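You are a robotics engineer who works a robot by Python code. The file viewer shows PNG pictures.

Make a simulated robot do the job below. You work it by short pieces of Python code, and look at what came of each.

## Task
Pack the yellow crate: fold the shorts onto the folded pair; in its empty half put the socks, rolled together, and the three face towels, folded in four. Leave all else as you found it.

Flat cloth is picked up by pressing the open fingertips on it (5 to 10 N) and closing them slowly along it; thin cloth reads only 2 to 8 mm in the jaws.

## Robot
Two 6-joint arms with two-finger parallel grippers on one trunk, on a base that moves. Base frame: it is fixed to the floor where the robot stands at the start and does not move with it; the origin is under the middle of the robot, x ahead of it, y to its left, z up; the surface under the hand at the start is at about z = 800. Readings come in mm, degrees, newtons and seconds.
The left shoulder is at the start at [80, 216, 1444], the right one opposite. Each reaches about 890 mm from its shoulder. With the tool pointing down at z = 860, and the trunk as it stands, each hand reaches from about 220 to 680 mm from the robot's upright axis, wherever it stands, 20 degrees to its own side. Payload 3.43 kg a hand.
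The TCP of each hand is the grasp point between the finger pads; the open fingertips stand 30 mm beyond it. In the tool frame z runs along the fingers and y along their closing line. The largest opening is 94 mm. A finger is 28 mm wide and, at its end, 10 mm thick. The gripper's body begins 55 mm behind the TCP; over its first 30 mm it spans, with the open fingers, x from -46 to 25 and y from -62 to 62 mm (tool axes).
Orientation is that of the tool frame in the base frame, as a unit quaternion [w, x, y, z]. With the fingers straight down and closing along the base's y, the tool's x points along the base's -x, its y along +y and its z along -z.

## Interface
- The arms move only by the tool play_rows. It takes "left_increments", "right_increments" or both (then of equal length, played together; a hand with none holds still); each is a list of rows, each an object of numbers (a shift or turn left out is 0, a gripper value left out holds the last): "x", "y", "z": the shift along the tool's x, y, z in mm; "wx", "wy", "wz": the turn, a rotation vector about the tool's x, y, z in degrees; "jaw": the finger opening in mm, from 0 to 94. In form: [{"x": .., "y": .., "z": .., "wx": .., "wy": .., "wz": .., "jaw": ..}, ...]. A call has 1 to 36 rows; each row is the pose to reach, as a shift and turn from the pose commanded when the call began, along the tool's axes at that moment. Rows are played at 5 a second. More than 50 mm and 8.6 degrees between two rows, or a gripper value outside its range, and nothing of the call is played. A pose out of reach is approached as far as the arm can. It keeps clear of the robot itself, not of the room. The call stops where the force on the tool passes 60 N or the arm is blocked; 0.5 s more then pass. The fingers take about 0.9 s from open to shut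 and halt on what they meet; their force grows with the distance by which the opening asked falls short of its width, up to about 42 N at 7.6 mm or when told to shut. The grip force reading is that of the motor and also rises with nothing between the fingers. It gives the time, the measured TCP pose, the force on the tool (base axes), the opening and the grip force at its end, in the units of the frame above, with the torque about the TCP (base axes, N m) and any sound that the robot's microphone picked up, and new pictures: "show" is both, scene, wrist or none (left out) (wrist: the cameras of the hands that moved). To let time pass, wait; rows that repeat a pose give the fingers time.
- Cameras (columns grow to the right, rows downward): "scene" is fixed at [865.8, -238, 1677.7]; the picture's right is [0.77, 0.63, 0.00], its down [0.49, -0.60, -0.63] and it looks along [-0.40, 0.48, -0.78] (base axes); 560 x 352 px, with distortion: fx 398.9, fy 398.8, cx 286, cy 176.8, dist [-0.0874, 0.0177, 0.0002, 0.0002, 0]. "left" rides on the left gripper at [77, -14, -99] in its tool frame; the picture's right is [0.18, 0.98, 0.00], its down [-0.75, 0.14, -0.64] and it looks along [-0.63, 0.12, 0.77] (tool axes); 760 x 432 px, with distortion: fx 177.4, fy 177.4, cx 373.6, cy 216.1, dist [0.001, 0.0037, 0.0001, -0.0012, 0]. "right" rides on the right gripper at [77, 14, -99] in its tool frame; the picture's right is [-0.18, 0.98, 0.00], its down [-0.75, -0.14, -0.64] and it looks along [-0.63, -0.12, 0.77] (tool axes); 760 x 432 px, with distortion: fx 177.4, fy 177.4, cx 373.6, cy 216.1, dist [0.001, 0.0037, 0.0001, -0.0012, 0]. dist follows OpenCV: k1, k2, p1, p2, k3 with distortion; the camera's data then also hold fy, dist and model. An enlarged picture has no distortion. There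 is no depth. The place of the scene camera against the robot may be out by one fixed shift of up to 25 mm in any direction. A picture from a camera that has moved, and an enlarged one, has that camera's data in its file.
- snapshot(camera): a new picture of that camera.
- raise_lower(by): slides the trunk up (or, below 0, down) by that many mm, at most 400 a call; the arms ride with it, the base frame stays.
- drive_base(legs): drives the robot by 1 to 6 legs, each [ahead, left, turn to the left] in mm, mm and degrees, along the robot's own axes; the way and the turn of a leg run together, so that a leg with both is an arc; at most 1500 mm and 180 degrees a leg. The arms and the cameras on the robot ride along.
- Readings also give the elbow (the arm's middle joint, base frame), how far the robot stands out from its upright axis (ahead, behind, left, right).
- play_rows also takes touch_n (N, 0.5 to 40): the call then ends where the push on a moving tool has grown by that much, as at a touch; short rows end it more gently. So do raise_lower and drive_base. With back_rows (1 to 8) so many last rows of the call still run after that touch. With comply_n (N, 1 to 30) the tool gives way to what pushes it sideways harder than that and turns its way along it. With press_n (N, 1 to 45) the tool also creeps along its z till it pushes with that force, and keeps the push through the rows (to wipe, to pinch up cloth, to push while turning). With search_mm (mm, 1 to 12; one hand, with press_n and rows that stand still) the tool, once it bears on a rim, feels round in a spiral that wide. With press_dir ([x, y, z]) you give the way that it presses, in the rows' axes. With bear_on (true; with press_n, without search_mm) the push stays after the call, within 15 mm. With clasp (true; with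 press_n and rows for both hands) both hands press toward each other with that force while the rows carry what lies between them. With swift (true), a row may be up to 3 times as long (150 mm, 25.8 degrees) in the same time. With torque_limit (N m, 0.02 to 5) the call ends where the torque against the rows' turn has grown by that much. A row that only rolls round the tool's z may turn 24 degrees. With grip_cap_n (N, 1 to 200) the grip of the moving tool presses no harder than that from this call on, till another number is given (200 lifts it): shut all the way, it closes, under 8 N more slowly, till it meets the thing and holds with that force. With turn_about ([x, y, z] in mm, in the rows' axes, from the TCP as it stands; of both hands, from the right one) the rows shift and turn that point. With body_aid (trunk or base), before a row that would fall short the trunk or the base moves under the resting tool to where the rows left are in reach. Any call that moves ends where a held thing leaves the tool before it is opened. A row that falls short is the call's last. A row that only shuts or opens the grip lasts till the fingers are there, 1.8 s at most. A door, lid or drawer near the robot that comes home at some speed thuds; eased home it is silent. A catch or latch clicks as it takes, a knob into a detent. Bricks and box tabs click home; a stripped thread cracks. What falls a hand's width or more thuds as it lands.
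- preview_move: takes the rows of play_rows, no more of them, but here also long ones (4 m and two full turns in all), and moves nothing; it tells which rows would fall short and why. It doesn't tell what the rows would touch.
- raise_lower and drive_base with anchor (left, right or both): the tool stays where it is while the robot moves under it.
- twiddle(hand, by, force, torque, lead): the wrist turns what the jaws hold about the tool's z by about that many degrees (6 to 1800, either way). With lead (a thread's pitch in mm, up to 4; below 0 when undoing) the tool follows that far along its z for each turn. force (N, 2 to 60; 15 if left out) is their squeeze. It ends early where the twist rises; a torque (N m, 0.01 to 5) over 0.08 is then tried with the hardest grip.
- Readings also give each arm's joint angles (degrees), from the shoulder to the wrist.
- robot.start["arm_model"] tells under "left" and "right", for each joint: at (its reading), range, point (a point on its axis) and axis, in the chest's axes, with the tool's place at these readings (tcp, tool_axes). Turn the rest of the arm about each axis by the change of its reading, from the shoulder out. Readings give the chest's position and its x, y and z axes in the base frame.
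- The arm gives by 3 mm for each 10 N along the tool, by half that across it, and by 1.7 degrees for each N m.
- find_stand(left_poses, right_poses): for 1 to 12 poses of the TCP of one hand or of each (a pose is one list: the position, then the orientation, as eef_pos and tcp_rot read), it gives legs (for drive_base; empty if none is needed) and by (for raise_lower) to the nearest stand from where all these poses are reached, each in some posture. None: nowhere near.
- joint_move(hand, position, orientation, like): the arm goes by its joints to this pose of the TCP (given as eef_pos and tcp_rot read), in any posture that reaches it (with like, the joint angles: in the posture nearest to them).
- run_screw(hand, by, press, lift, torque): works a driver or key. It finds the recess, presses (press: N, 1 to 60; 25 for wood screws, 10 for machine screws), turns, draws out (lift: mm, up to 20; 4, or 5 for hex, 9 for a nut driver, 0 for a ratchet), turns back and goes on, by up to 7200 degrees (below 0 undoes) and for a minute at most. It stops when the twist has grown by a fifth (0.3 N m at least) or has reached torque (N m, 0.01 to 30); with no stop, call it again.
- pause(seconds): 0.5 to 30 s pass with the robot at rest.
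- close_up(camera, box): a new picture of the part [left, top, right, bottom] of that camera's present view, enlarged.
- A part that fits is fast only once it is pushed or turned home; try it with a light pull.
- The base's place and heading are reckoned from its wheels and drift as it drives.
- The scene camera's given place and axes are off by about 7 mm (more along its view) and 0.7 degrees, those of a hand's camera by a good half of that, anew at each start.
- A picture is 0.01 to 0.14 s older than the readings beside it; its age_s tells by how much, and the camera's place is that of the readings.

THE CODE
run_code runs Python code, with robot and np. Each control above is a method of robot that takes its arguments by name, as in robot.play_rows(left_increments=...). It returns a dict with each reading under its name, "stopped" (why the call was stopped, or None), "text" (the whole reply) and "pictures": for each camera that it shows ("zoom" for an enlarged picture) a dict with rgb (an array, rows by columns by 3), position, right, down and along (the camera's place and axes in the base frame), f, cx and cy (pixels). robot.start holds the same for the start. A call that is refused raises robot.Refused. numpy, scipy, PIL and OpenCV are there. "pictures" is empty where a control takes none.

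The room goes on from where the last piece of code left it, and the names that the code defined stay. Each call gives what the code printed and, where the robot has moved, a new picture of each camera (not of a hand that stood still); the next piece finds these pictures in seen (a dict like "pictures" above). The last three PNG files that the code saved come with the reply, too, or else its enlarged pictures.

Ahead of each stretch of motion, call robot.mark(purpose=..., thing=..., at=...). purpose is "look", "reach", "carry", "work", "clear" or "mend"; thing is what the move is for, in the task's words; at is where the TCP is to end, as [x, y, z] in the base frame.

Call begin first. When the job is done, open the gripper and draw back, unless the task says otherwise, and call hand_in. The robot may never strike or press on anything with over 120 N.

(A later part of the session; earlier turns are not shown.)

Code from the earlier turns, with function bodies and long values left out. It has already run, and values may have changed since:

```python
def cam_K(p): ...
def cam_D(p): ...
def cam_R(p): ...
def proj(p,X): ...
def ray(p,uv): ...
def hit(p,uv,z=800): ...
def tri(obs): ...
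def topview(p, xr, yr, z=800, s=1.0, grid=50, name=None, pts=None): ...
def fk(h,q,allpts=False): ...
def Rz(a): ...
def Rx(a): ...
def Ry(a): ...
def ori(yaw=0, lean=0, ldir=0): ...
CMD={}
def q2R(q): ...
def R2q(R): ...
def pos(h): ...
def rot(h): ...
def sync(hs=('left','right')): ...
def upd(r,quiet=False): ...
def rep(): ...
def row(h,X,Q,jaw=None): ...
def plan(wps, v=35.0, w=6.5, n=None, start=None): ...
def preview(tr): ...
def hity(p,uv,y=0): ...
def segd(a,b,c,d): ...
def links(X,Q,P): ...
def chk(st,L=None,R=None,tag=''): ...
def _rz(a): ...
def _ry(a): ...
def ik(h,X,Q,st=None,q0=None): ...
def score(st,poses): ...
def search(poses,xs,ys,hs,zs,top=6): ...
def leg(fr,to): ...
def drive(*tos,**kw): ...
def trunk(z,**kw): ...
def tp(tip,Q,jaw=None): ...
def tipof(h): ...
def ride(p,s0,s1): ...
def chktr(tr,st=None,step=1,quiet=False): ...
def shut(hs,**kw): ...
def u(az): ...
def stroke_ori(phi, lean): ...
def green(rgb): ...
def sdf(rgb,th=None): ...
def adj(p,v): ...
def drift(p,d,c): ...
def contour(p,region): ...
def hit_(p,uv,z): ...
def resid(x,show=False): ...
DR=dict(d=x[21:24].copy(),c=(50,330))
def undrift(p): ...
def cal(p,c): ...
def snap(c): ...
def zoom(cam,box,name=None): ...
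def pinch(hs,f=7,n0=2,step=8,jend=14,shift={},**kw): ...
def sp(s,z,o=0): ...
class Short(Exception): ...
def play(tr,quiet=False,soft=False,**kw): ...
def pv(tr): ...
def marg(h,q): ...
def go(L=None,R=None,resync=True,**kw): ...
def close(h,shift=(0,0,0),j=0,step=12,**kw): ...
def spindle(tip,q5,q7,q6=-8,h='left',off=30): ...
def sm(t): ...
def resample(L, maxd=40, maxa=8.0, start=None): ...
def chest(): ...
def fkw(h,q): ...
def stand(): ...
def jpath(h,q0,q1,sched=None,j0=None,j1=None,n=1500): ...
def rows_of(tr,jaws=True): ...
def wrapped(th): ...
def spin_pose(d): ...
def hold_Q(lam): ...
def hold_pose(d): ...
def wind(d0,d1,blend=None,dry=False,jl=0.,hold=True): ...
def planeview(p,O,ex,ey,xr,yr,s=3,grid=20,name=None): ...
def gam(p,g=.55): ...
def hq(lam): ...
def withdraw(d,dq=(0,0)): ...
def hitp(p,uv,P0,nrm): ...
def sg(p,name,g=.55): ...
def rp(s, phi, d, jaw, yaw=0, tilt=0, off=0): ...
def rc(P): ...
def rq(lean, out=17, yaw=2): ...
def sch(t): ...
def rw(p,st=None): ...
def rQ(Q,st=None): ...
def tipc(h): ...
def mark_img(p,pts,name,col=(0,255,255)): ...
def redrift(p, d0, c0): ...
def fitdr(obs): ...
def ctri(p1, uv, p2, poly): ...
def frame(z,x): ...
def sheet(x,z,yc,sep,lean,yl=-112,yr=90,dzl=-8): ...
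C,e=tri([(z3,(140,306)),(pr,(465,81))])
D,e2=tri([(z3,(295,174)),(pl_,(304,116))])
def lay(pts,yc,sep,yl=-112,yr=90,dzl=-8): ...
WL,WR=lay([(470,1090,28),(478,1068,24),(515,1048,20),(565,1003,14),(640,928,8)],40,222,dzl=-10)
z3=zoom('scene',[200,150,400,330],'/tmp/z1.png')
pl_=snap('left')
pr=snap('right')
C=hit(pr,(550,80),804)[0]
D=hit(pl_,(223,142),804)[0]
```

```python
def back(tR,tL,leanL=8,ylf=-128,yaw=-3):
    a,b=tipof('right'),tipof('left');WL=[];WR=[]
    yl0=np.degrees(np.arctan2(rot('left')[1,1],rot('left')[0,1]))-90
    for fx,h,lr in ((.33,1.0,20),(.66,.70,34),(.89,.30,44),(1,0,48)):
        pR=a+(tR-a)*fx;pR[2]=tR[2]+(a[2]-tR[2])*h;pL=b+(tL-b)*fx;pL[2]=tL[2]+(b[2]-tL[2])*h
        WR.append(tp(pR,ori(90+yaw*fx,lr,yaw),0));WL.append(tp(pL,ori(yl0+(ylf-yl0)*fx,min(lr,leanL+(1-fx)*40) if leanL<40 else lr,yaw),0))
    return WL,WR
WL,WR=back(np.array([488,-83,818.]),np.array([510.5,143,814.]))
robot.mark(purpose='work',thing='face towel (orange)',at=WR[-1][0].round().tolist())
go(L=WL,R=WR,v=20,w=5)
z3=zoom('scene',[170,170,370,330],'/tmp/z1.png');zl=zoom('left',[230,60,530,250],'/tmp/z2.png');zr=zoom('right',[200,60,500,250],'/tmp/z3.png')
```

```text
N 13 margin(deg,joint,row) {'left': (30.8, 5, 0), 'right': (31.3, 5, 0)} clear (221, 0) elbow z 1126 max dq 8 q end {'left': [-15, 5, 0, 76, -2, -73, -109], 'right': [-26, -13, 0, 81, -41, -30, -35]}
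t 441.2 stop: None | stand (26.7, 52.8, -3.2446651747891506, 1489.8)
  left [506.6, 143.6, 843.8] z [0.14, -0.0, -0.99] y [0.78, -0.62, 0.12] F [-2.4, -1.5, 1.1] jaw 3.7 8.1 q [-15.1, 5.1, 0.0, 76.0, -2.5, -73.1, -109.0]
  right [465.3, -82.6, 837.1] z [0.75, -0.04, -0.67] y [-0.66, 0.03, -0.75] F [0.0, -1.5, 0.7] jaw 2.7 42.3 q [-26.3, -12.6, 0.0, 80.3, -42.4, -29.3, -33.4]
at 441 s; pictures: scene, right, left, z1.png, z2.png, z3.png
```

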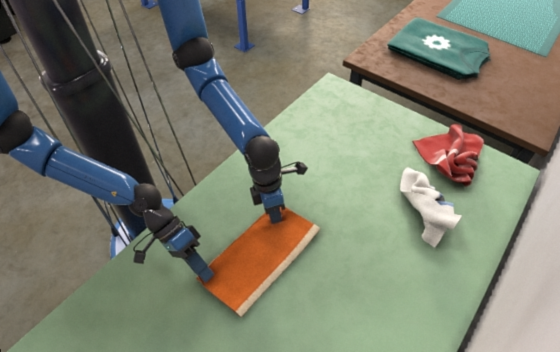

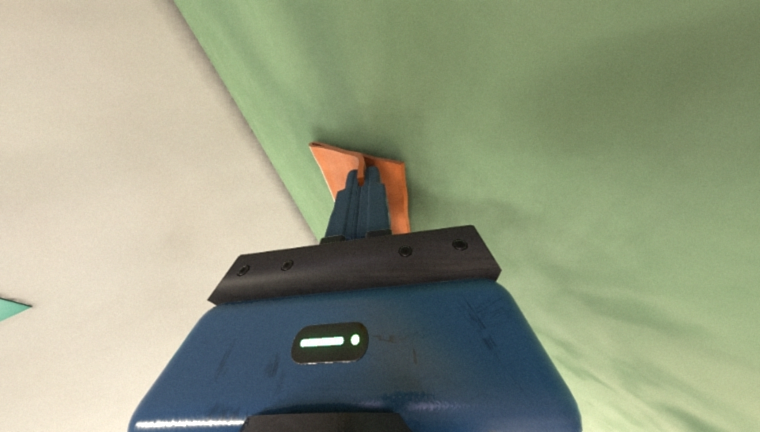

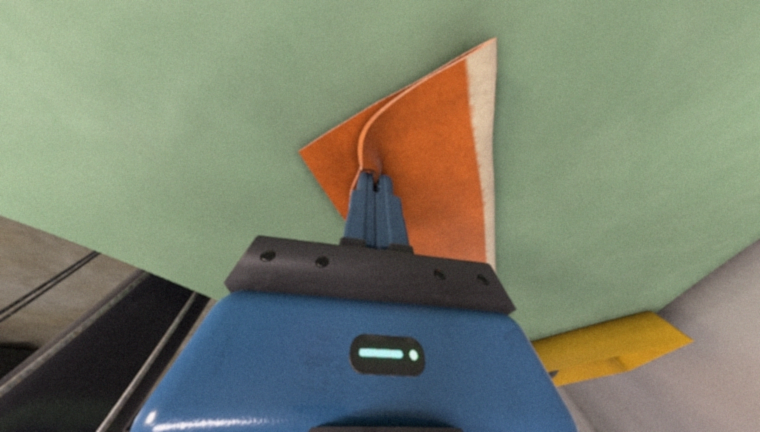

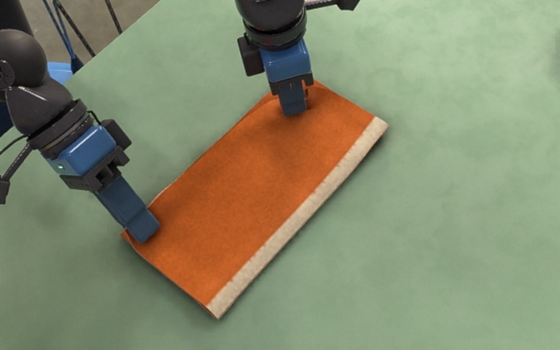

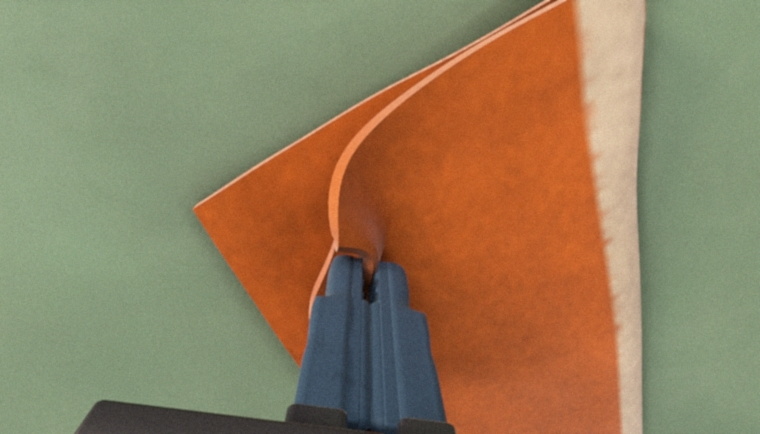

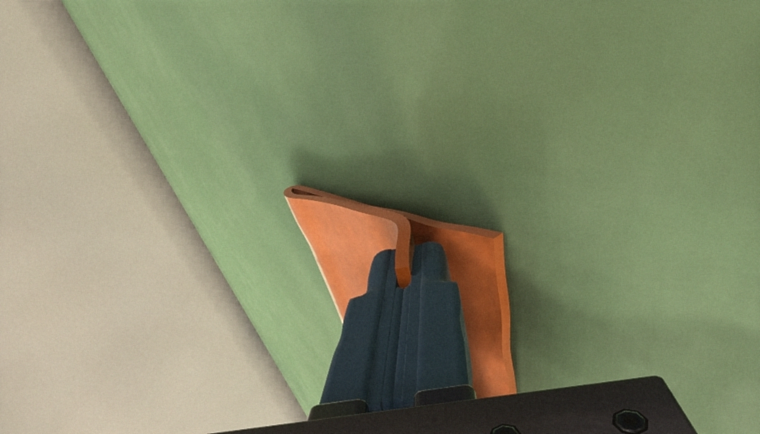

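```python
sync();XL,QL,XR,QR=pos('left'),rot('left'),pos('right'),rot('right')
oL=[(XL-QL[:,1]*s+[0,0,dz],QL,j) for s,dz,j in((0,0,14),(3,0,26),(8,0.5,38),(13,1.5,44),(16,2.5,44))]
oR=[(XR-QR[:,1]*s+np.array([dx,0,dz]),QR,j) for s,dx,dz,j in((0,0,0,12),(2,0,0,20),(6,0,0,22),(9,-2,1,22),(10,-10,3,22))]
WL=[(oL[-1][0]+[-10,12,50],QL,44),(np.array([505,290,1000.]),ori(-75,14,-20),44)]
WR=[(oR[-1][0]+[-30,0,22],QR,26),(np.array([540,40,905.]),ori(-3),44)]
WL.insert(1,((WL[0][0]+WL[1][0])/2+[0,20,10],ori(-100,10,-10),44));WR.insert(1,(np.array([465,-50,910.]),ori(48,26,0),40))
t2=plan({'left':WL,'right':WR},start={'left':oL[-1],'right':oR[-1]})
tr={'left':oL+t2['left'],'right':oR+t2['right']};chktr(tr);t=pv(tr);print(t)
if 'every' in t:
    robot.mark(purpose='reach',thing='face towel (orange)',at=[540,40,905]);play(tr,soft=True)
z3=zoom('scene',[170,170,370,330]);t1=topview(z3,(400,680),(-150,250),z=808,s=1.8,name='/tmp/z1.png',grid=50)
pr=snap('right');t1=topview(pr,(400,680),(-150,250),z=808,s=1.8,name='/tmp/z2.png',grid=50)
```

```text
N 24 margin(deg,joint,row) {'left': (17.9, 5, 23), 'right': (29.1, 5, 21)} clear (238, 0) elbow z 1126 max dq 7 q end {'left': [11, -1, 0, 111, 6, -97, -81], 'right': [-28, 23, 0, 62, 0, -85, 28]}
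every row is in reach
t 446.8 stop: None | stand (26.9, 52.9, -3.2503855180110874, 1489.8)
  left [506.0, 290.3, 999.6] z [0.22, -0.08, -0.97] y [0.94, 0.27, 0.2] F [-2.7, -0.9, -0.9] jaw 43.9 0.1 q [10.4, -0.7, 0.0, 110.4, 6.2, -97.3, -80.9]
  right [541.0, 40.3, 905.8] z [-0.0, 0.0, -1.0] y [0.05, 1.0, -0.0] F [-1.5, -0.2, -0.3] jaw 43.9 0.1 q [-28.1, 23.7, 0.0, 61.8, 0.1, -85.7, 27.7]
at 447 s; pictures: scene, right, left, z1.png, z2.png
```

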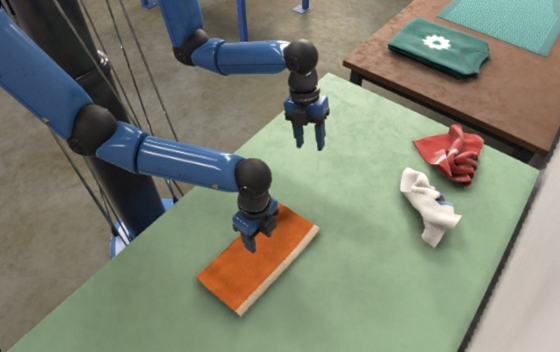

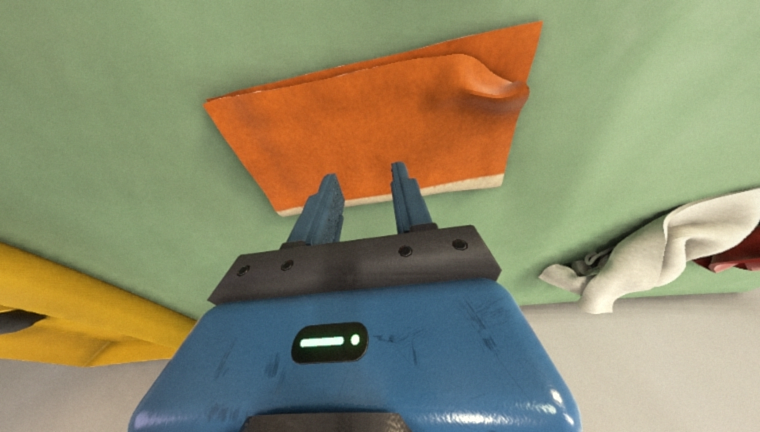

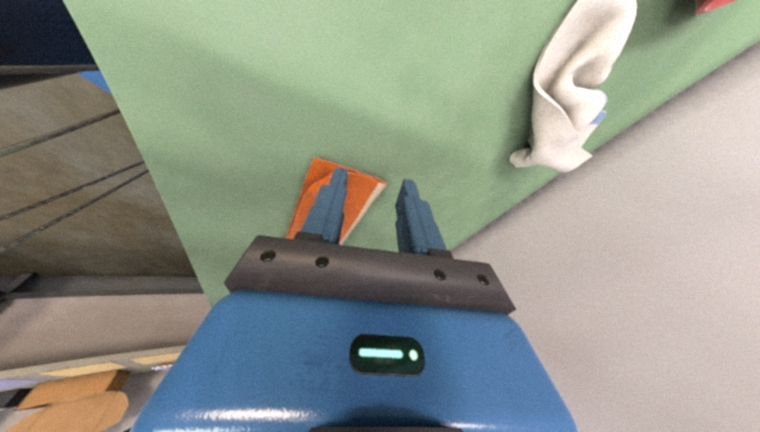

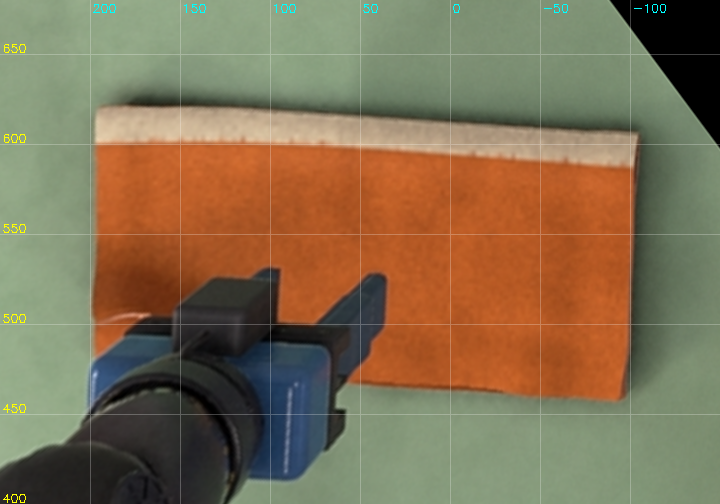

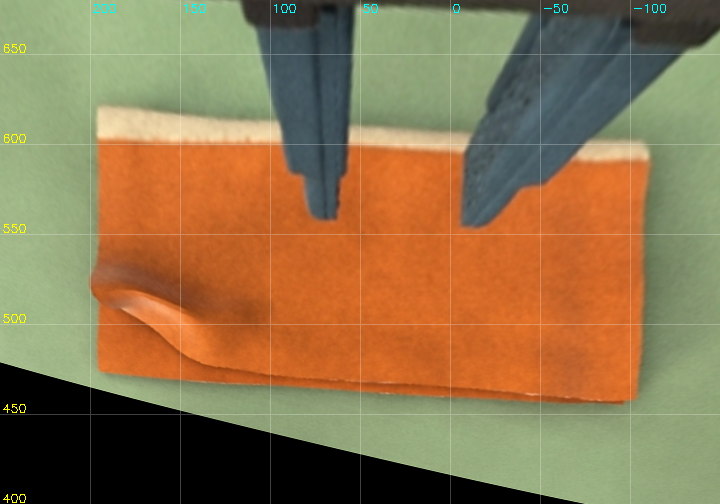

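```python
zr=zoom('right',[410,10,570,130],'/tmp/z1.png');zl=zoom('left',[270,140,396,220],'/tmp/z2.png');zs=zoom('scene',[240,185,333,243],'/tmp/z3.png')
```

```text
at 447 s; pictures: z1.png, z2.png, z3.png
```

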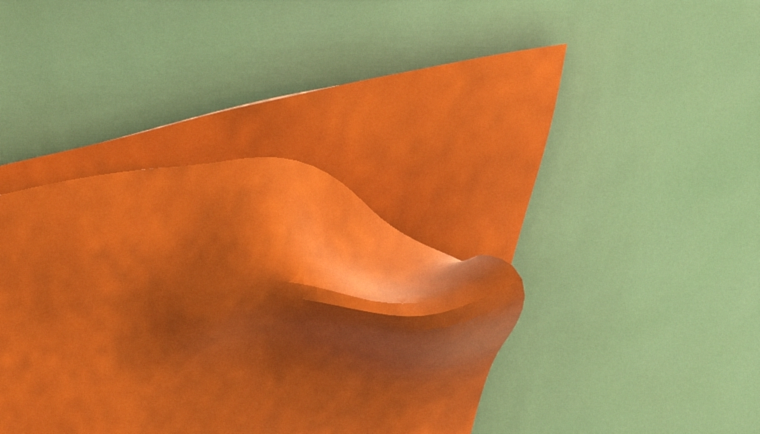

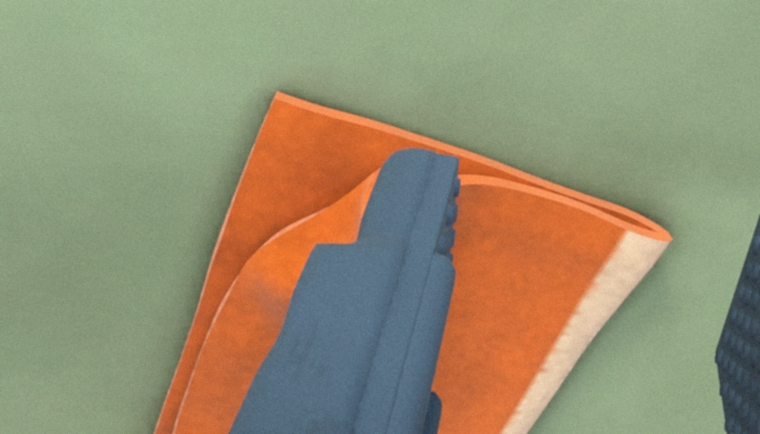

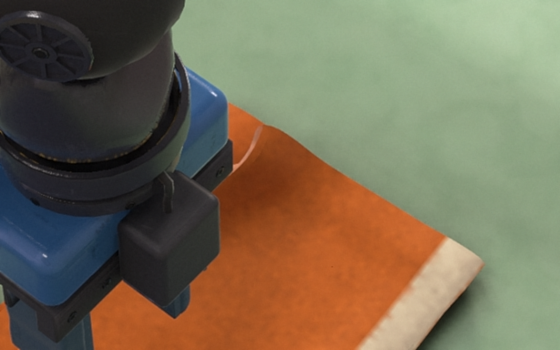

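```python
def spread_stroke(h,p0,az,j0=8,j1=76,z=837.,yaw=None,up=60,jend=None,pre=[]):
    d=np.array([np.cos(np.radians(az)),np.sin(np.radians(az)),0]);Q=ori(az-90 if yaw is None else yaw);X=np.array([p0[0],p0[1],z])
    t1=plan({h:pre+[(X+[0,0,35],Q,j0),(X,Q,j0)]},v=30)[h]
    js=np.linspace(j0,j1,8)[1:];rows=[];jj=[j0]+list(js)
    for k,j in enumerate(list(js)+[j1]): rows.append((X+d*(jj[k]-j0)/2,Q,j))
    return t1+rows
sync();R1=spread_stroke('right',(545,150),155)
t2=plan({'right':[(R1[-1][0]+[-4,2,30],R1[-1][1],70),(np.array([530,70,895.]),ori(10),50),(np.array([535,46,885.]),ori(-2.5),46)]},start={'right':R1[-1]})['right']
TL=plan({'left':[(np.array([500,345,1010.]),ori(-70,16,-20),44)]},n=8)['left']
tr={'right':R1+t2};tr['left']=TL+[TL[-1]]*(len(tr['right'])-len(TL));m=chktr(tr);t=pv(tr);print(t)
if 'every' in t and m[1]>125:
    robot.mark(purpose='mend',thing='face towel (orange)',at=R1[-1][0].round().tolist());play(tr,soft=True)
pr=snap('right');t1=topview(pr,(400,680),(-150,250),z=808,s=1.8,name='/tmp/z2.png',grid=50)
```

```text
N 35 margin(deg,joint,row) {'right': (-25.5, 3, 14), 'left': (16.9, 5, 34)} clear (186, 23) elbow z 1127 max dq 18 q end {'left': [20, -1, 0, 112, 10, -98, -85], 'right': [-29, 24, 0, 58, 0, -81, 28]}
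right hand would fall short: row 12, 13, 14, 15, 16, 17, 18, 19, 20, 21, 22 (row 12: the arm is stretched; short by 6.0 mm and 4.0 degrees; another posture of the arm reaches the last pose; with body_aid the robot looks for a place from which the rows are in reach)
at 447 s; pictures: scene, z2.png
```

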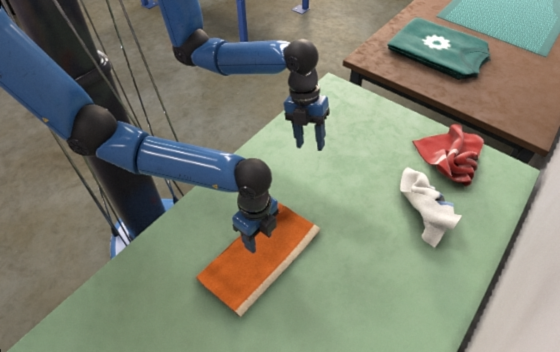

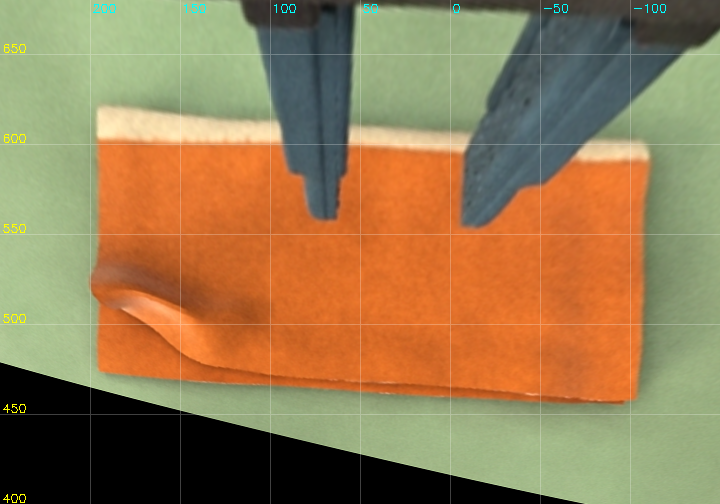

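```python
sync();L1s=spread_stroke('left',(545,150),155,yaw=-115,pre=[(np.array([535,200,930.]),ori(-100,4,-20),20)])
t2=plan({'left':[(L1s[-1][0]+[-4,4,35],L1s[-1][1],70),(np.array([505,260,950.]),ori(-90,8,-20),55),(np.array([500,320,1010.]),ori(-70,16,-20),44)]},start={'left':L1s[-1]})['left']
Ra=plan({'right':[(np.array([538,-45,915.]),ori(-3),46)]},n=6)['right']
Rb=plan({'right':[(np.array([536,44,885.]),ori(-2.5),46)]},n=7,start={'right':Ra[-1]})['right']
tr={'left':L1s+t2};n=len(tr['left']);tr['right']=Ra+[Ra[-1]]*(n-13)+Rb;m=chktr(tr);t=pv(tr);print(t)
if 'every' in t and m[1]>125:
    robot.mark(purpose='mend',thing='face towel (orange)',at=L1s[-1][0].round().tolist());play(tr,soft=True)
pr=snap('right');t1=topview(pr,(400,680),(-150,250),z=808,s=1.8,name='/tmp/z2.png',grid=50)
```

```text
N 28 margin(deg,joint,row) {'left': (17.4, 5, 27), 'right': (24.6, 5, 20)} clear (195, 7) elbow z 1127 max dq 8 q end {'left': [16, -2, 0, 113, 9, -98, -81], 'right': [-29, 24, 0, 58, 0, -81, 28]}
every row is in reach
t 453.2 stop: None | stand (26.9, 52.9, -3.2503855180110874, 1489.8)
  left [500.1, 320.4, 1010.0] z [0.25, -0.1, -0.96] y [0.92, 0.35, 0.2] F [-2.8, -1.8, -0.4] jaw 44.5 0.2 q [16.4, -1.3, 0.0, 112.5, 8.9, -98.1, -81.1]
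  right [535.3, 44.2, 884.8] z [0.0, 0.0, -1.0] y [0.05, 1.0, 0.0] F [-0.1, 0.0, -1.0] jaw 46.9 0.1 q [-28.8, 23.7, 0.0, 57.9, 0.2, -81.5, 28.2]
at 453 s; pictures: scene, right, left, z2.png
```

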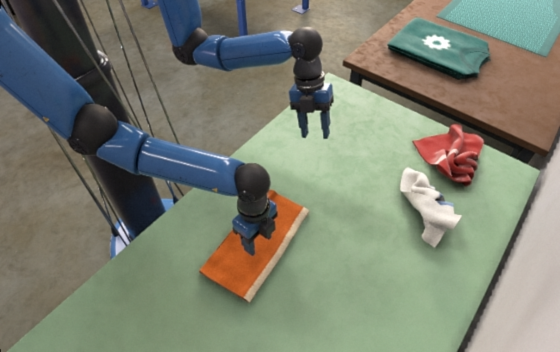

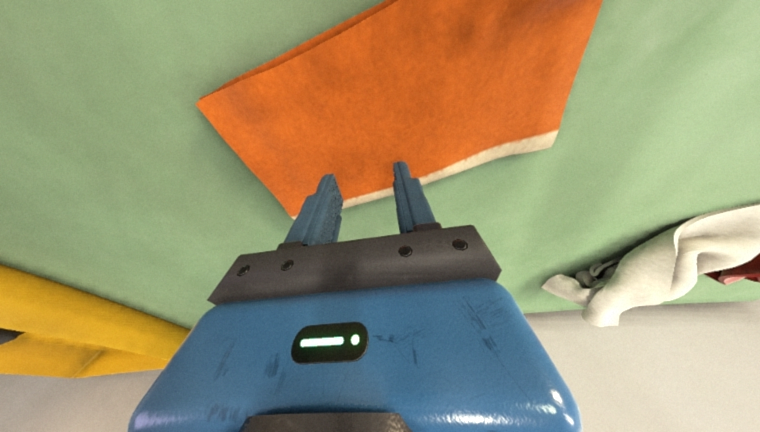

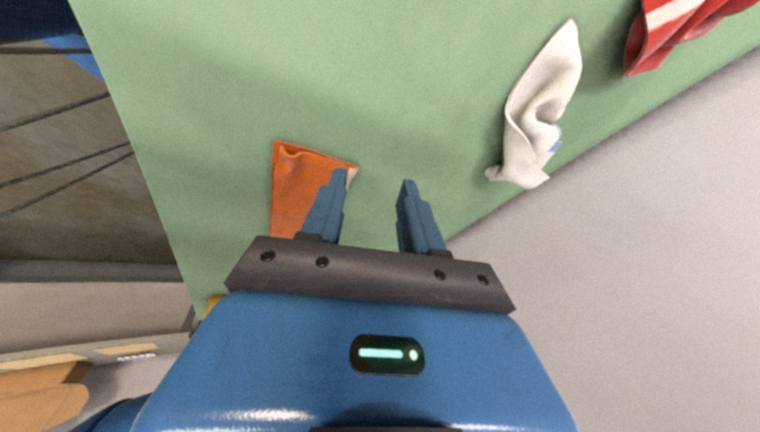

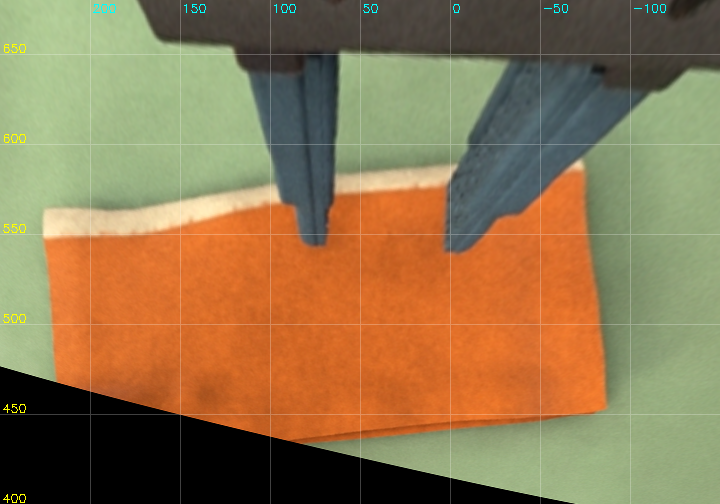

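```python
zl=zoom('left',[255,120,381,200],'/tmp/z1.png');pl_=snap('left')
t1=topview(zoom('left',[230,110,400,250]),(380,620),(20,260),z=808,s=2.5,name='/tmp/z2.png',grid=20)
t1=topview(zoom('scene',[170,160,370,320]),(380,680),(-130,270),z=808,s=1.8,name='/tmp/z3.png',grid=50)
```

```text
at 453 s; pictures: z1.png, z2.png, z3.png
```

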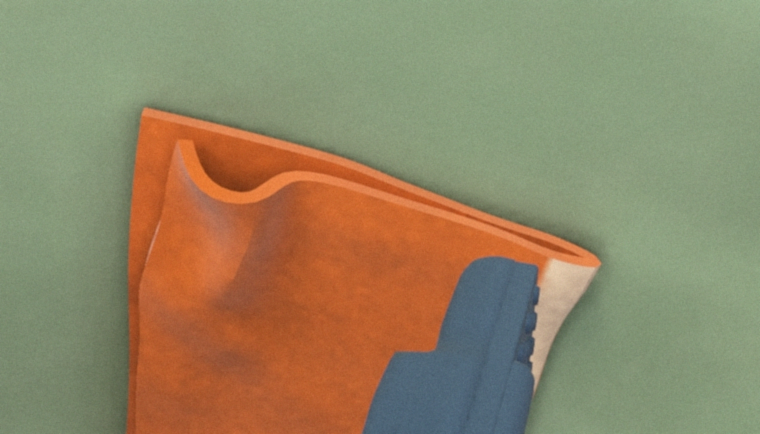

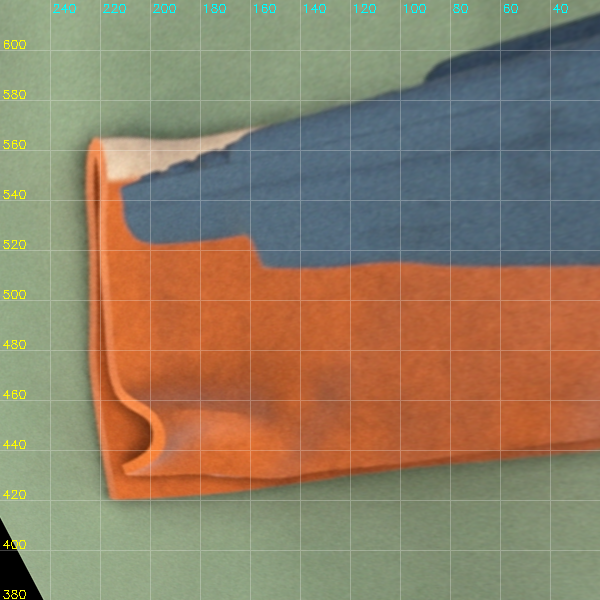

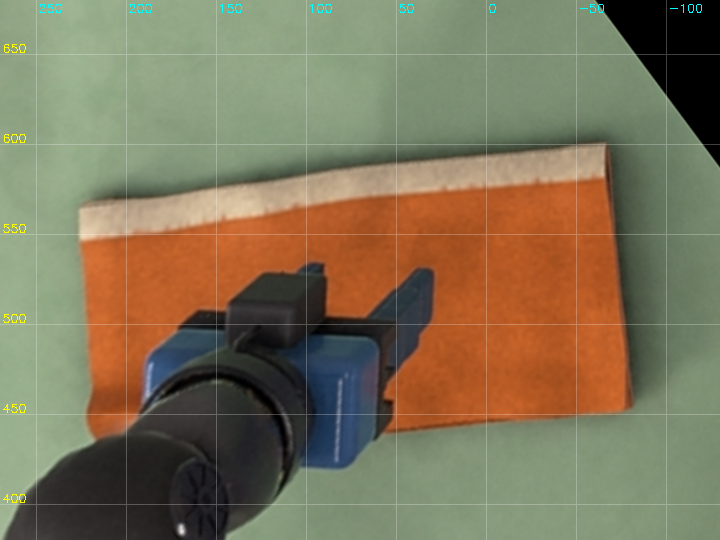

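```python
def r2o(p):
    d,c=DR['d'],np.array([*DR['c'],0.]);q=Rz(-d[2])@(np.array([p[0],p[1],0.])-[d[0],d[1],0]-c)+c
    return (float(q[0]),float(q[1]),float(p[2]-d[2]))
print(r2o((70,-570,2)),r2o((668,-760,0)))
Xc=np.array([509,72,842.]);Qc=ori(6)
robot.mark(purpose='work',thing='face towel (orange)',at=Xc.tolist())
go(R=[(Xc+[0,0,18],Qc,46),(Xc,Qc,46)],v=25,quiet=True)
pinch(['right'],f=8,n0=3)
go(R=[(np.array([509,72,900.]),Qc,0),(np.array([530,40,1010.]),ori(2),0)],v=22)
zl=zoom('left',[130,60,420,250],'/tmp/z1.png');zs=zoom('scene',[190,150,330,290],'/tmp/z3.png')
```

```text
(52.22355910250615, -580.9365937296703, -0.7145502064399185) (640.5541093185026, -799.0447404884351, -2.7145502064399185)
t 457.8 stop: None | stand (25.7, 53.0, -3.2503855180110874, 1489.9)
  left [499.4, 320.1, 1010.0] z [0.25, -0.1, -0.96] y [0.91, 0.35, 0.21] F [-2.5, -2.3, -0.2] jaw 44.5 0.0 q [16.3, -1.2, 0.0, 112.5, 8.9, -98.1, -81.1]
  right [509.8, 72.3, 837.4] z [0.01, -0.0, -1.0] y [-0.1, 0.99, -0.0] F [-0.8, -0.4, 7.3] jaw 8.2 25.6 q [-33.3, 25.6, 0.0, 45.6, -0.4, -71.0, 24.2]
N 10 margin(deg,joint,row) {'right': (9.6, 5, 9)} clear (254, 0) elbow z 1127 max dq 6 q end {'right': [-29, 22, 0, 84, 0, -105, 23]}
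t 460.3 stop: None | stand (26.9, 52.9, -3.2446651747891506, 1489.8)
  left [500.2, 320.0, 1009.7] z [0.25, -0.1, -0.96] y [0.92, 0.35, 0.2] F [-0.5, -0.4, -0.3] jaw 44.5 0.1 q [16.3, -1.2, 0.0, 112.5, 8.9, -98.1, -81.1]
  right [530.0, 38.8, 1006.0] z [-0.01, -0.0, -1.0] y [-0.04, 1.0, 0.0] F [0.7, 0.6, -1.5] jaw 7.8 24.4 q [-28.5, 21.3, 0.0, 83.6, 0.1, -105.1, 22.9]
at 460 s; pictures: scene, right, z1.png, z3.png
```

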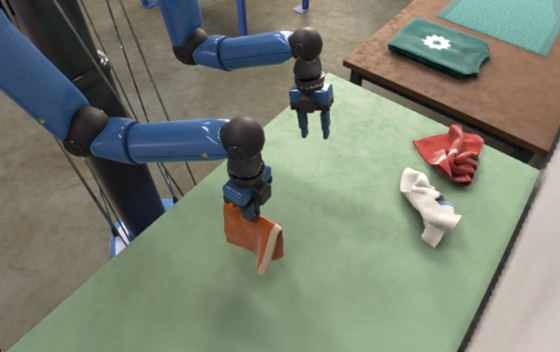

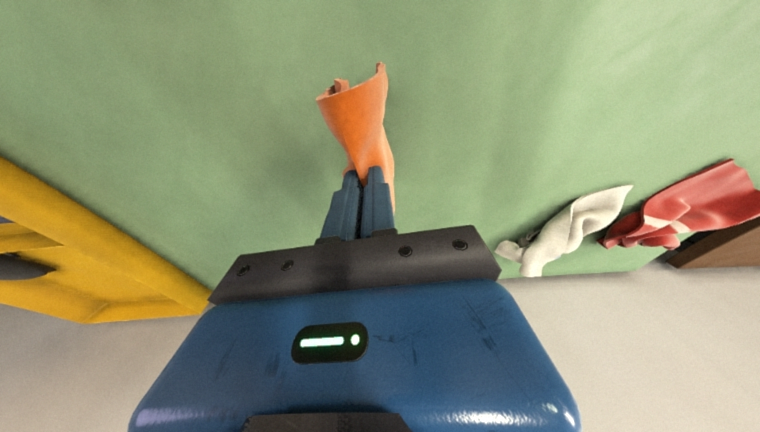

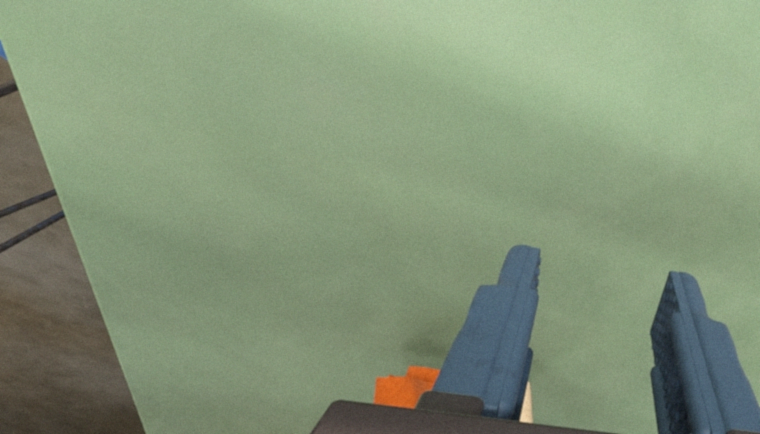

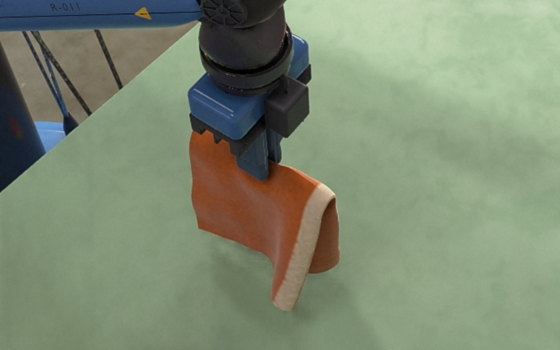

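```python
RC=(rw([672,-70,1075]),rQ(ori(0,6,0)),0);LC=(rw([490,190,1110]),rQ(ori(-45,26,-20)),44)
robot.mark(purpose='carry',thing='face towel (orange)',at=[725,-660,1075])
go(L=[LC],R=[RC],v=30)
r=drive(r2o((66,-570,2)))
pl_=snap('left');pr=snap('right')
```

```text
N 9 margin(deg,joint,row) {'left': (12.0, 5, 8), 'right': (10.0, 5, 0)} clear (292, 0) elbow z 1127 max dq 5 q end {'left': [1, 2, 0, 125, 9, -103, -42], 'right': [-14, 42, 0, 60, -1, -97, 14]}
t 463.4 stop: None | stand (27.0, 52.9, -3.2503855180110874, 1489.8)
  left [526.5, 214.5, 1110.0] z [0.41, -0.17, -0.9] y [0.7, 0.69, 0.19] F [-1.8, 0.8, 0.4] jaw 44.5 0.1 q [0.7, 1.9, 0.0, 125.7, 9.0, -102.4, -41.4]
  right [694.3, -54.6, 1073.8] z [0.1, -0.0, -0.99] y [0.06, 1.0, 0.0] F [-0.3, 0.5, -0.3] jaw 7.8 24.4 q [-14.3, 42.5, 0.0, 59.7, -1.4, -96.5, 14.1]
t 467.6 stop: None | stand (56.5, -574.9, -0.2520998029818993, 1489.8)
  left [547.1, -386.7, 1110.4] z [0.42, -0.15, -0.89] y [0.66, 0.72, 0.19] F [-1.5, -0.2, 0.2] jaw 44.5 0.1 q [0.8, 2.0, 0.0, 125.7, 9.0, -102.4, -41.5]
  right [728.2, -646.5, 1074.2] z [0.1, 0.0, -1.0] y [0.01, 1.0, 0.0] F [-0.3, 1.7, -0.8] jaw 7.8 23.8 q [-14.4, 42.5, 0.0, 59.8, -1.4, -96.6, 14.2]
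at 468 s; pictures: scene, right, left
```

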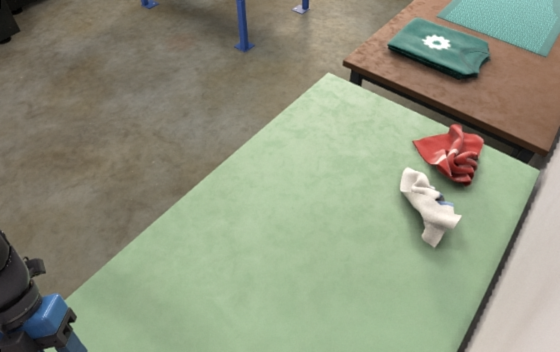

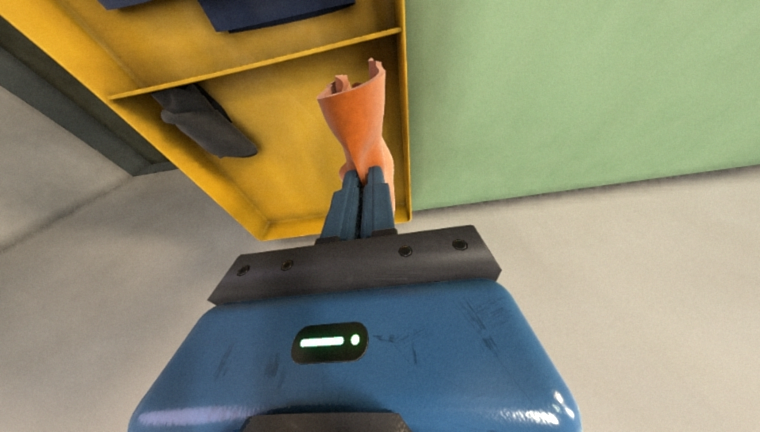

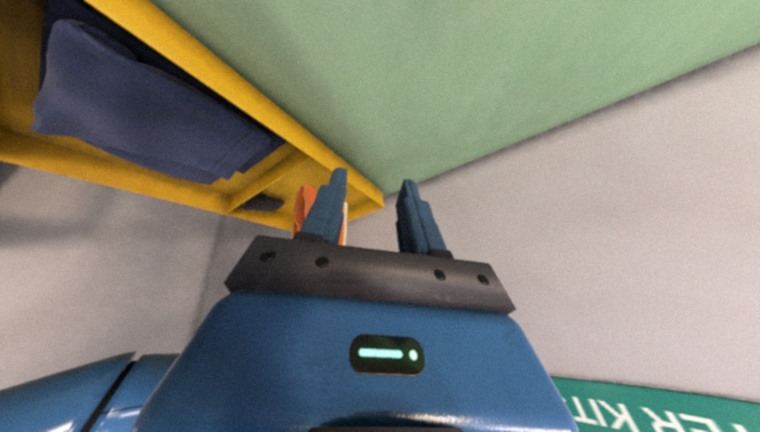

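```python
print('div L',hit(pr,(400,30),872),'div R',hit(pr,(110,97),872),'far L',hit(pr,(411,220),877),'far R',hit(pr,(259,240),877),'left rim',hit(pr,(404,0),877))
print('tri div R',tri([(pr,(110,97)),(pl_,(229,209))]),'far L',tri([(pr,(411,220)),(pl_,(383,206))]))
print('socks',hit(pr,(256,152),830),hit(pr,(195,84),825),hit(pr,(215,156),825))
t1=topview(pr,(560,1020),(-1020,-540),z=872,s=1.3,name='/tmp/z1.png',grid=50)
zr=zoom('right',[120,50,300,180]);sg(zr,'/tmp/z2.png',.5)
```

```text
div L [[ 649.7 -589.9  872. ]] div R [[ 642.3 -985.2  872. ]] far L [[ 973.4 -591.   877. ]] far R [[ 966.6 -994.   877. ]] left rim [[ 629.2 -584.6  877. ]]
tri div R (array([  645.8, -1000.4,   854.1]), [5.5, 5.5]) far L (array([ 978.9, -591.1,  869.2]), [2.3, 2.3])
socks [[ 762.7 -877.5  830. ]] [[ 649.7 -900.   825. ]] [[ 756.1 -966.   825. ]]
at 470 s; pictures: z1.png, z2.png
```

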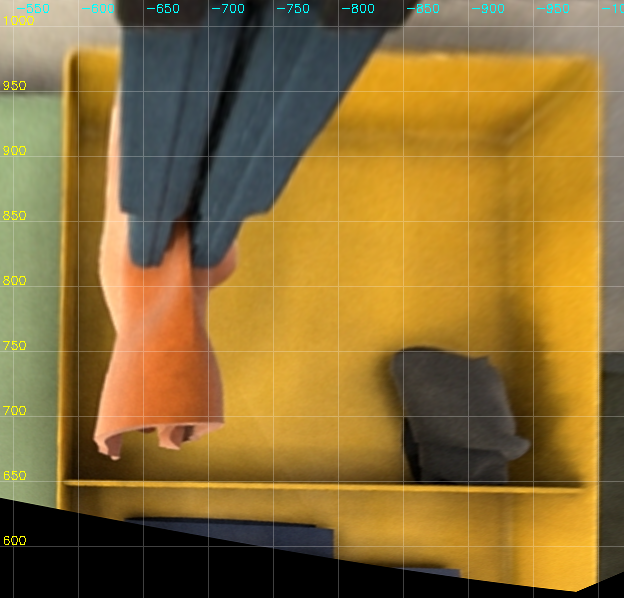

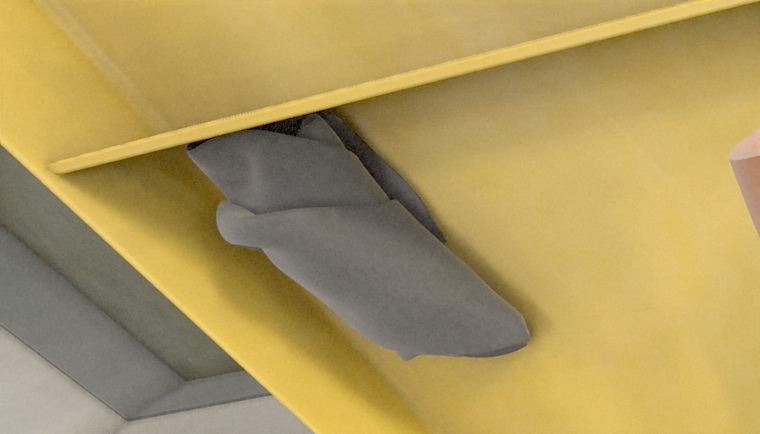

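```python
def cq(lean,out=6,yaw=-1): return rq(lean,out,yaw)
def lay_crate(x,y0,floor,yaw=-1,out=6):
    return [tp([x,y0,floor+138],cq(14,out,yaw),0),tp([x,y0-22,floor+114],cq(28,out,yaw),0),tp([x,y0-68,floor+82],cq(34,out,yaw),0),tp([x,y0-118,floor+46],cq(38,out,yaw),0),tp([x,y0-156,floor+21],cq(40,out,yaw),0)]
WR=lay_crate(737,-634,810)
st2=stand()[:3]+(1320,)
for w in [(pos('right')-[0,0,80],rot('right'))]+WR: chk(st2,R=w)
```

```text
r: [-14, 46, 69, -1, -110, 14] e0 m5(j5) elb[414, -721, 1096] | 
 r: [-10, 44, 69, 13, -104, 16] e0 m11(j5) elb[409, -743, 1085] | 
 r: [-3, 40, 68, 28, -98, 11] e0 m17(j5) elb[397, -779, 1067] | 
 r: [4, 39, 62, 34, -95, 3] e0 m20(j5) elb[392, -809, 1062] | 
 r: [10, 41, 50, 38, -91, -7] e0 m24(j5) elb[397, -838, 1071] | 
 r: [14, 46, 36, 40, -86, -16] e0 m24(j3) elb[411, -862, 1093] |
at 470 s; pictures: none, as the robot has not moved
```

```python
robot.mark(purpose='carry',thing='face towel (orange)',at=WR[-1][0].round().tolist())
trunk(1410);trunk(1320,anchor='right');CMD['right'][2]=0.
go(R=WR,v=18,w=5)
pr=snap('right');pl_=snap('left');zr=zoom('right',[240,40,600,260],'/tmp/z2.png')
```

```text
t 472.0 stop: None | stand (56.7, -573.5, -0.2406408589933508, 1410.0)
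  left [547.7, -385.2, 1031.1] z [0.42, -0.15, -0.89] y [0.66, 0.72, 0.19] F [-2.2, 0.2, -0.2] jaw 44.5 0.1 q [0.9, 2.1, 0.0, 125.7, 9.0, -102.5, -41.5]
  right [728.9, -645.5, 995.0] z [0.1, -0.0, -0.99] y [0.01, 1.0, 0.0] F [-0.6, -0.7, -1.7] jaw 7.8 24.4 q [-14.4, 42.5, 0.0, 59.8, -1.4, -96.7, 14.2]
t 473.9 stop: None | stand (56.6, -573.4, -0.2406408589933508, 1319.6)
  left [547.3, -385.2, 940.8] z [0.42, -0.15, -0.89] y [0.66, 0.72, 0.19] F [-2.0, 0.2, 0.4] jaw 44.5 0.0 q [0.9, 2.1, 0.0, 125.8, 9.0, -102.6, -41.5]
  right [728.7, -645.3, 994.6] z [0.1, -0.0, -1.0] y [0.01, 1.0, 0.0] F [-0.5, -1.3, -1.8] jaw 7.8 24.3 q [-14.4, 46.3, 0.0, 69.1, -1.5, -109.8, 13.9]
N 17 margin(deg,joint,row) {'right': (5.9, 5, 0)} clear (339, 0) elbow z 959 max dq 5 q end {'right': [14, 46, 0, 36, 40, -86, -16]}
t 477.5 stop: None | stand (56.4, -573.6, -0.23491137972277357, 1319.8)
  left [547.2, -385.2, 940.6] z [0.42, -0.15, -0.89] y [0.66, 0.72, 0.19] F [-2.0, 0.4, 0.4] jaw 44.5 0.1 q [0.9, 2.0, 0.0, 125.7, 9.0, -102.5, -41.5]
  right [733.0, -808.9, 853.9] z [0.12, 0.63, -0.76] y [0.01, 0.77, 0.64] F [-1.1, -0.1, 0.3] jaw 7.1 21.3 q [14.3, 45.2, 0.0, 37.0, 40.1, -86.7, -15.4]
at 478 s; pictures: scene, right, left, z2.png
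```

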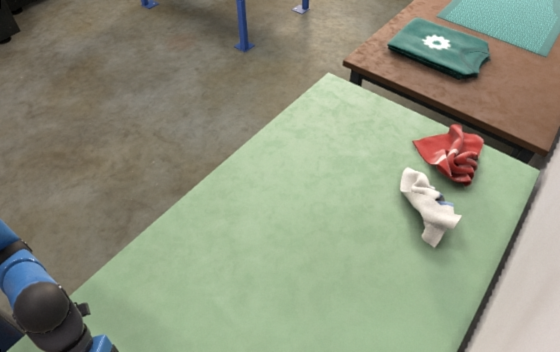

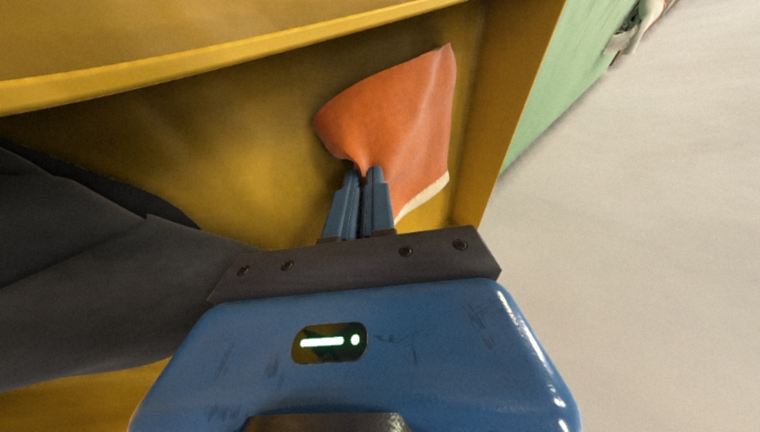

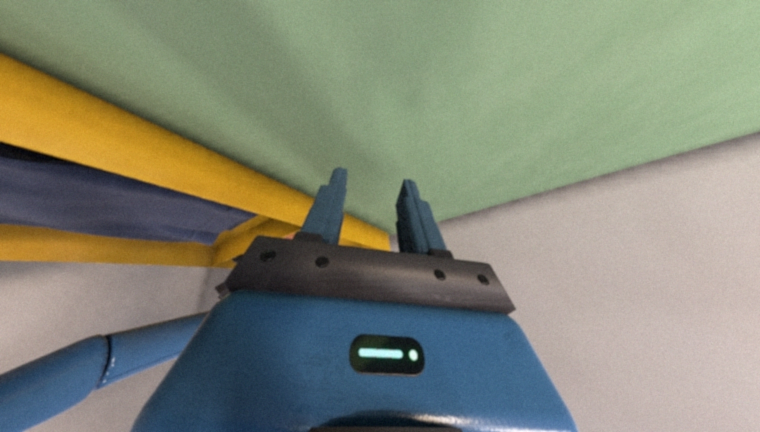

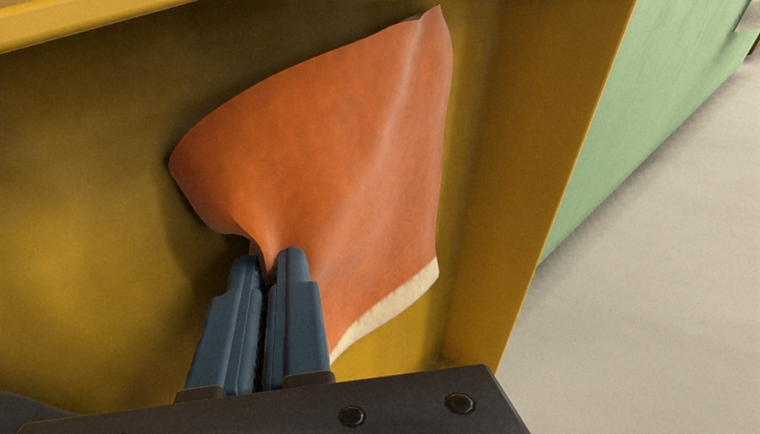

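```python
def release_crate(look):
    sync(['right']);X,Q=pos('right'),rot('right')
    o=[(X+Q[:,1]*s+np.array([0,dy,dz]),Q,j) for s,dy,dz,j in((0,0,0,16),(1,0,0,24),(4,0,0,26),(6,-3,0,26),(7,-10,2,26),(7,-19,6,26))]
    t2=plan({'right':[(o[-1][0]+[0,-16,30],Q,30),look]},start={'right':o[-1]},v=28)
    tr={'right':o+t2['right']};m=chktr(tr);t=pv(tr);print(t)
    if 'every' in t and m[0]>1: return play(tr,soft=True)
look=(np.array([715,-790,975.]),cq(8,8),44)
robot.mark(purpose='clear',thing='face towel (orange)',at=look[0].tolist())
release_crate(look)
zr=zoom('right',[230,40,520,220],'/tmp/z2.png');pr=snap('right')
t1=topview(zr,(620,860),(-900,-600),z=822,s=2.2,name='/tmp/z1.png',grid=50)
```

```text
N 14 margin(deg,joint,row) {'right': (4.9, 5, 13)} clear (431, 0) elbow z 959 max dq 10 q end {'right': [3, 38, 0, 80, 9, -110, 2]}
every row is in reach
t 486.5 stop: None | stand (56.5, -573.6, -0.23491137972277357, 1319.8)
  left [547.2, -385.3, 940.5] z [0.42, -0.15, -0.89] y [0.66, 0.72, 0.19] F [-0.7, -0.9, 0.8] jaw 44.5 0.2 q [0.9, 2.0, 0.0, 125.7, 9.0, -102.5, -41.5]
  right [715.3, -791.9, 974.3] z [0.15, 0.14, -0.98] y [0.02, 0.99, 0.15] F [0.3, -1.0, -0.5] jaw 44.2 0.1 q [3.1, 38.3, 0.0, 79.8, 9.3, -109.9, 2.0]
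at 486 s; pictures: scene, right, z2.png, z1.png
```

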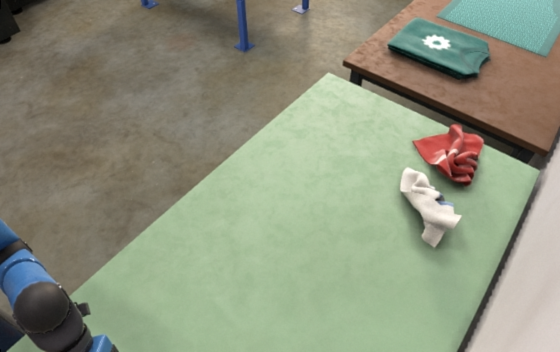

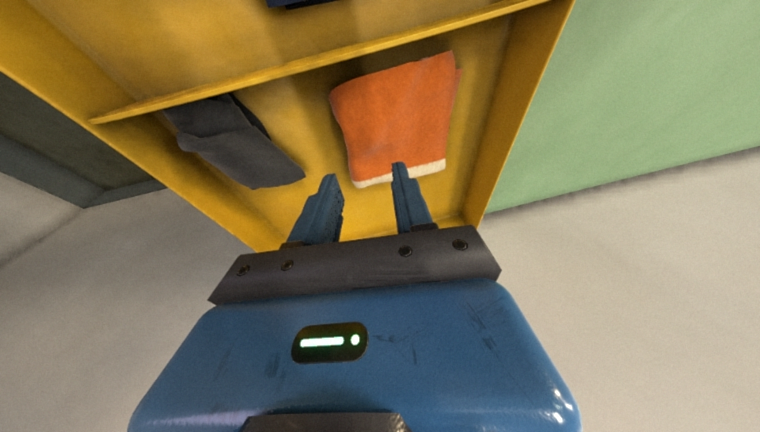

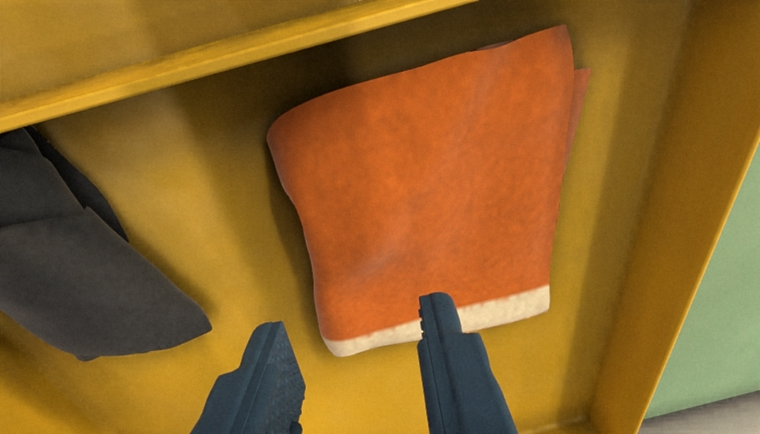

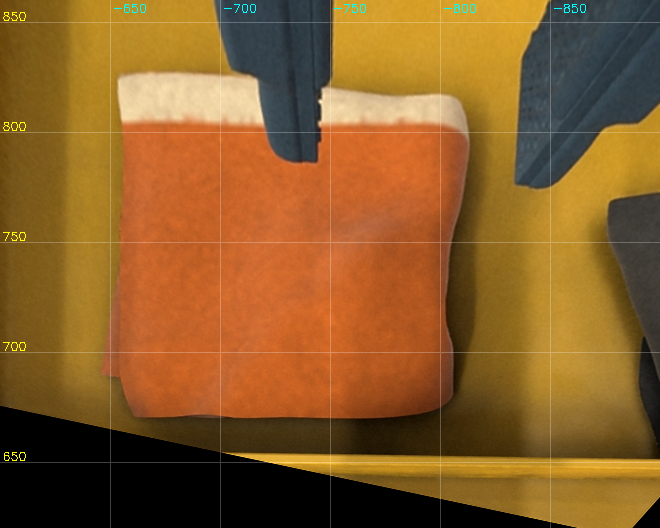

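```python
zs=zoom('scene',[385,160,478,255],'/tmp/z1.png');zs2=zoom('scene',[403,115,496,195],'/tmp/z2.png')
raw=redrift(zs,DR['d'],DR['c'])
zs3=redrift(zoom('scene',[380,110,510,260]),DR['d'],DR['c'])
t1=topview(zs3,(560,980),(250,850),z=815,s=1.2,name='/tmp/z3.png',grid=50)
```

```text
at 486 s; pictures: z1.png, z2.png, z3.png
```

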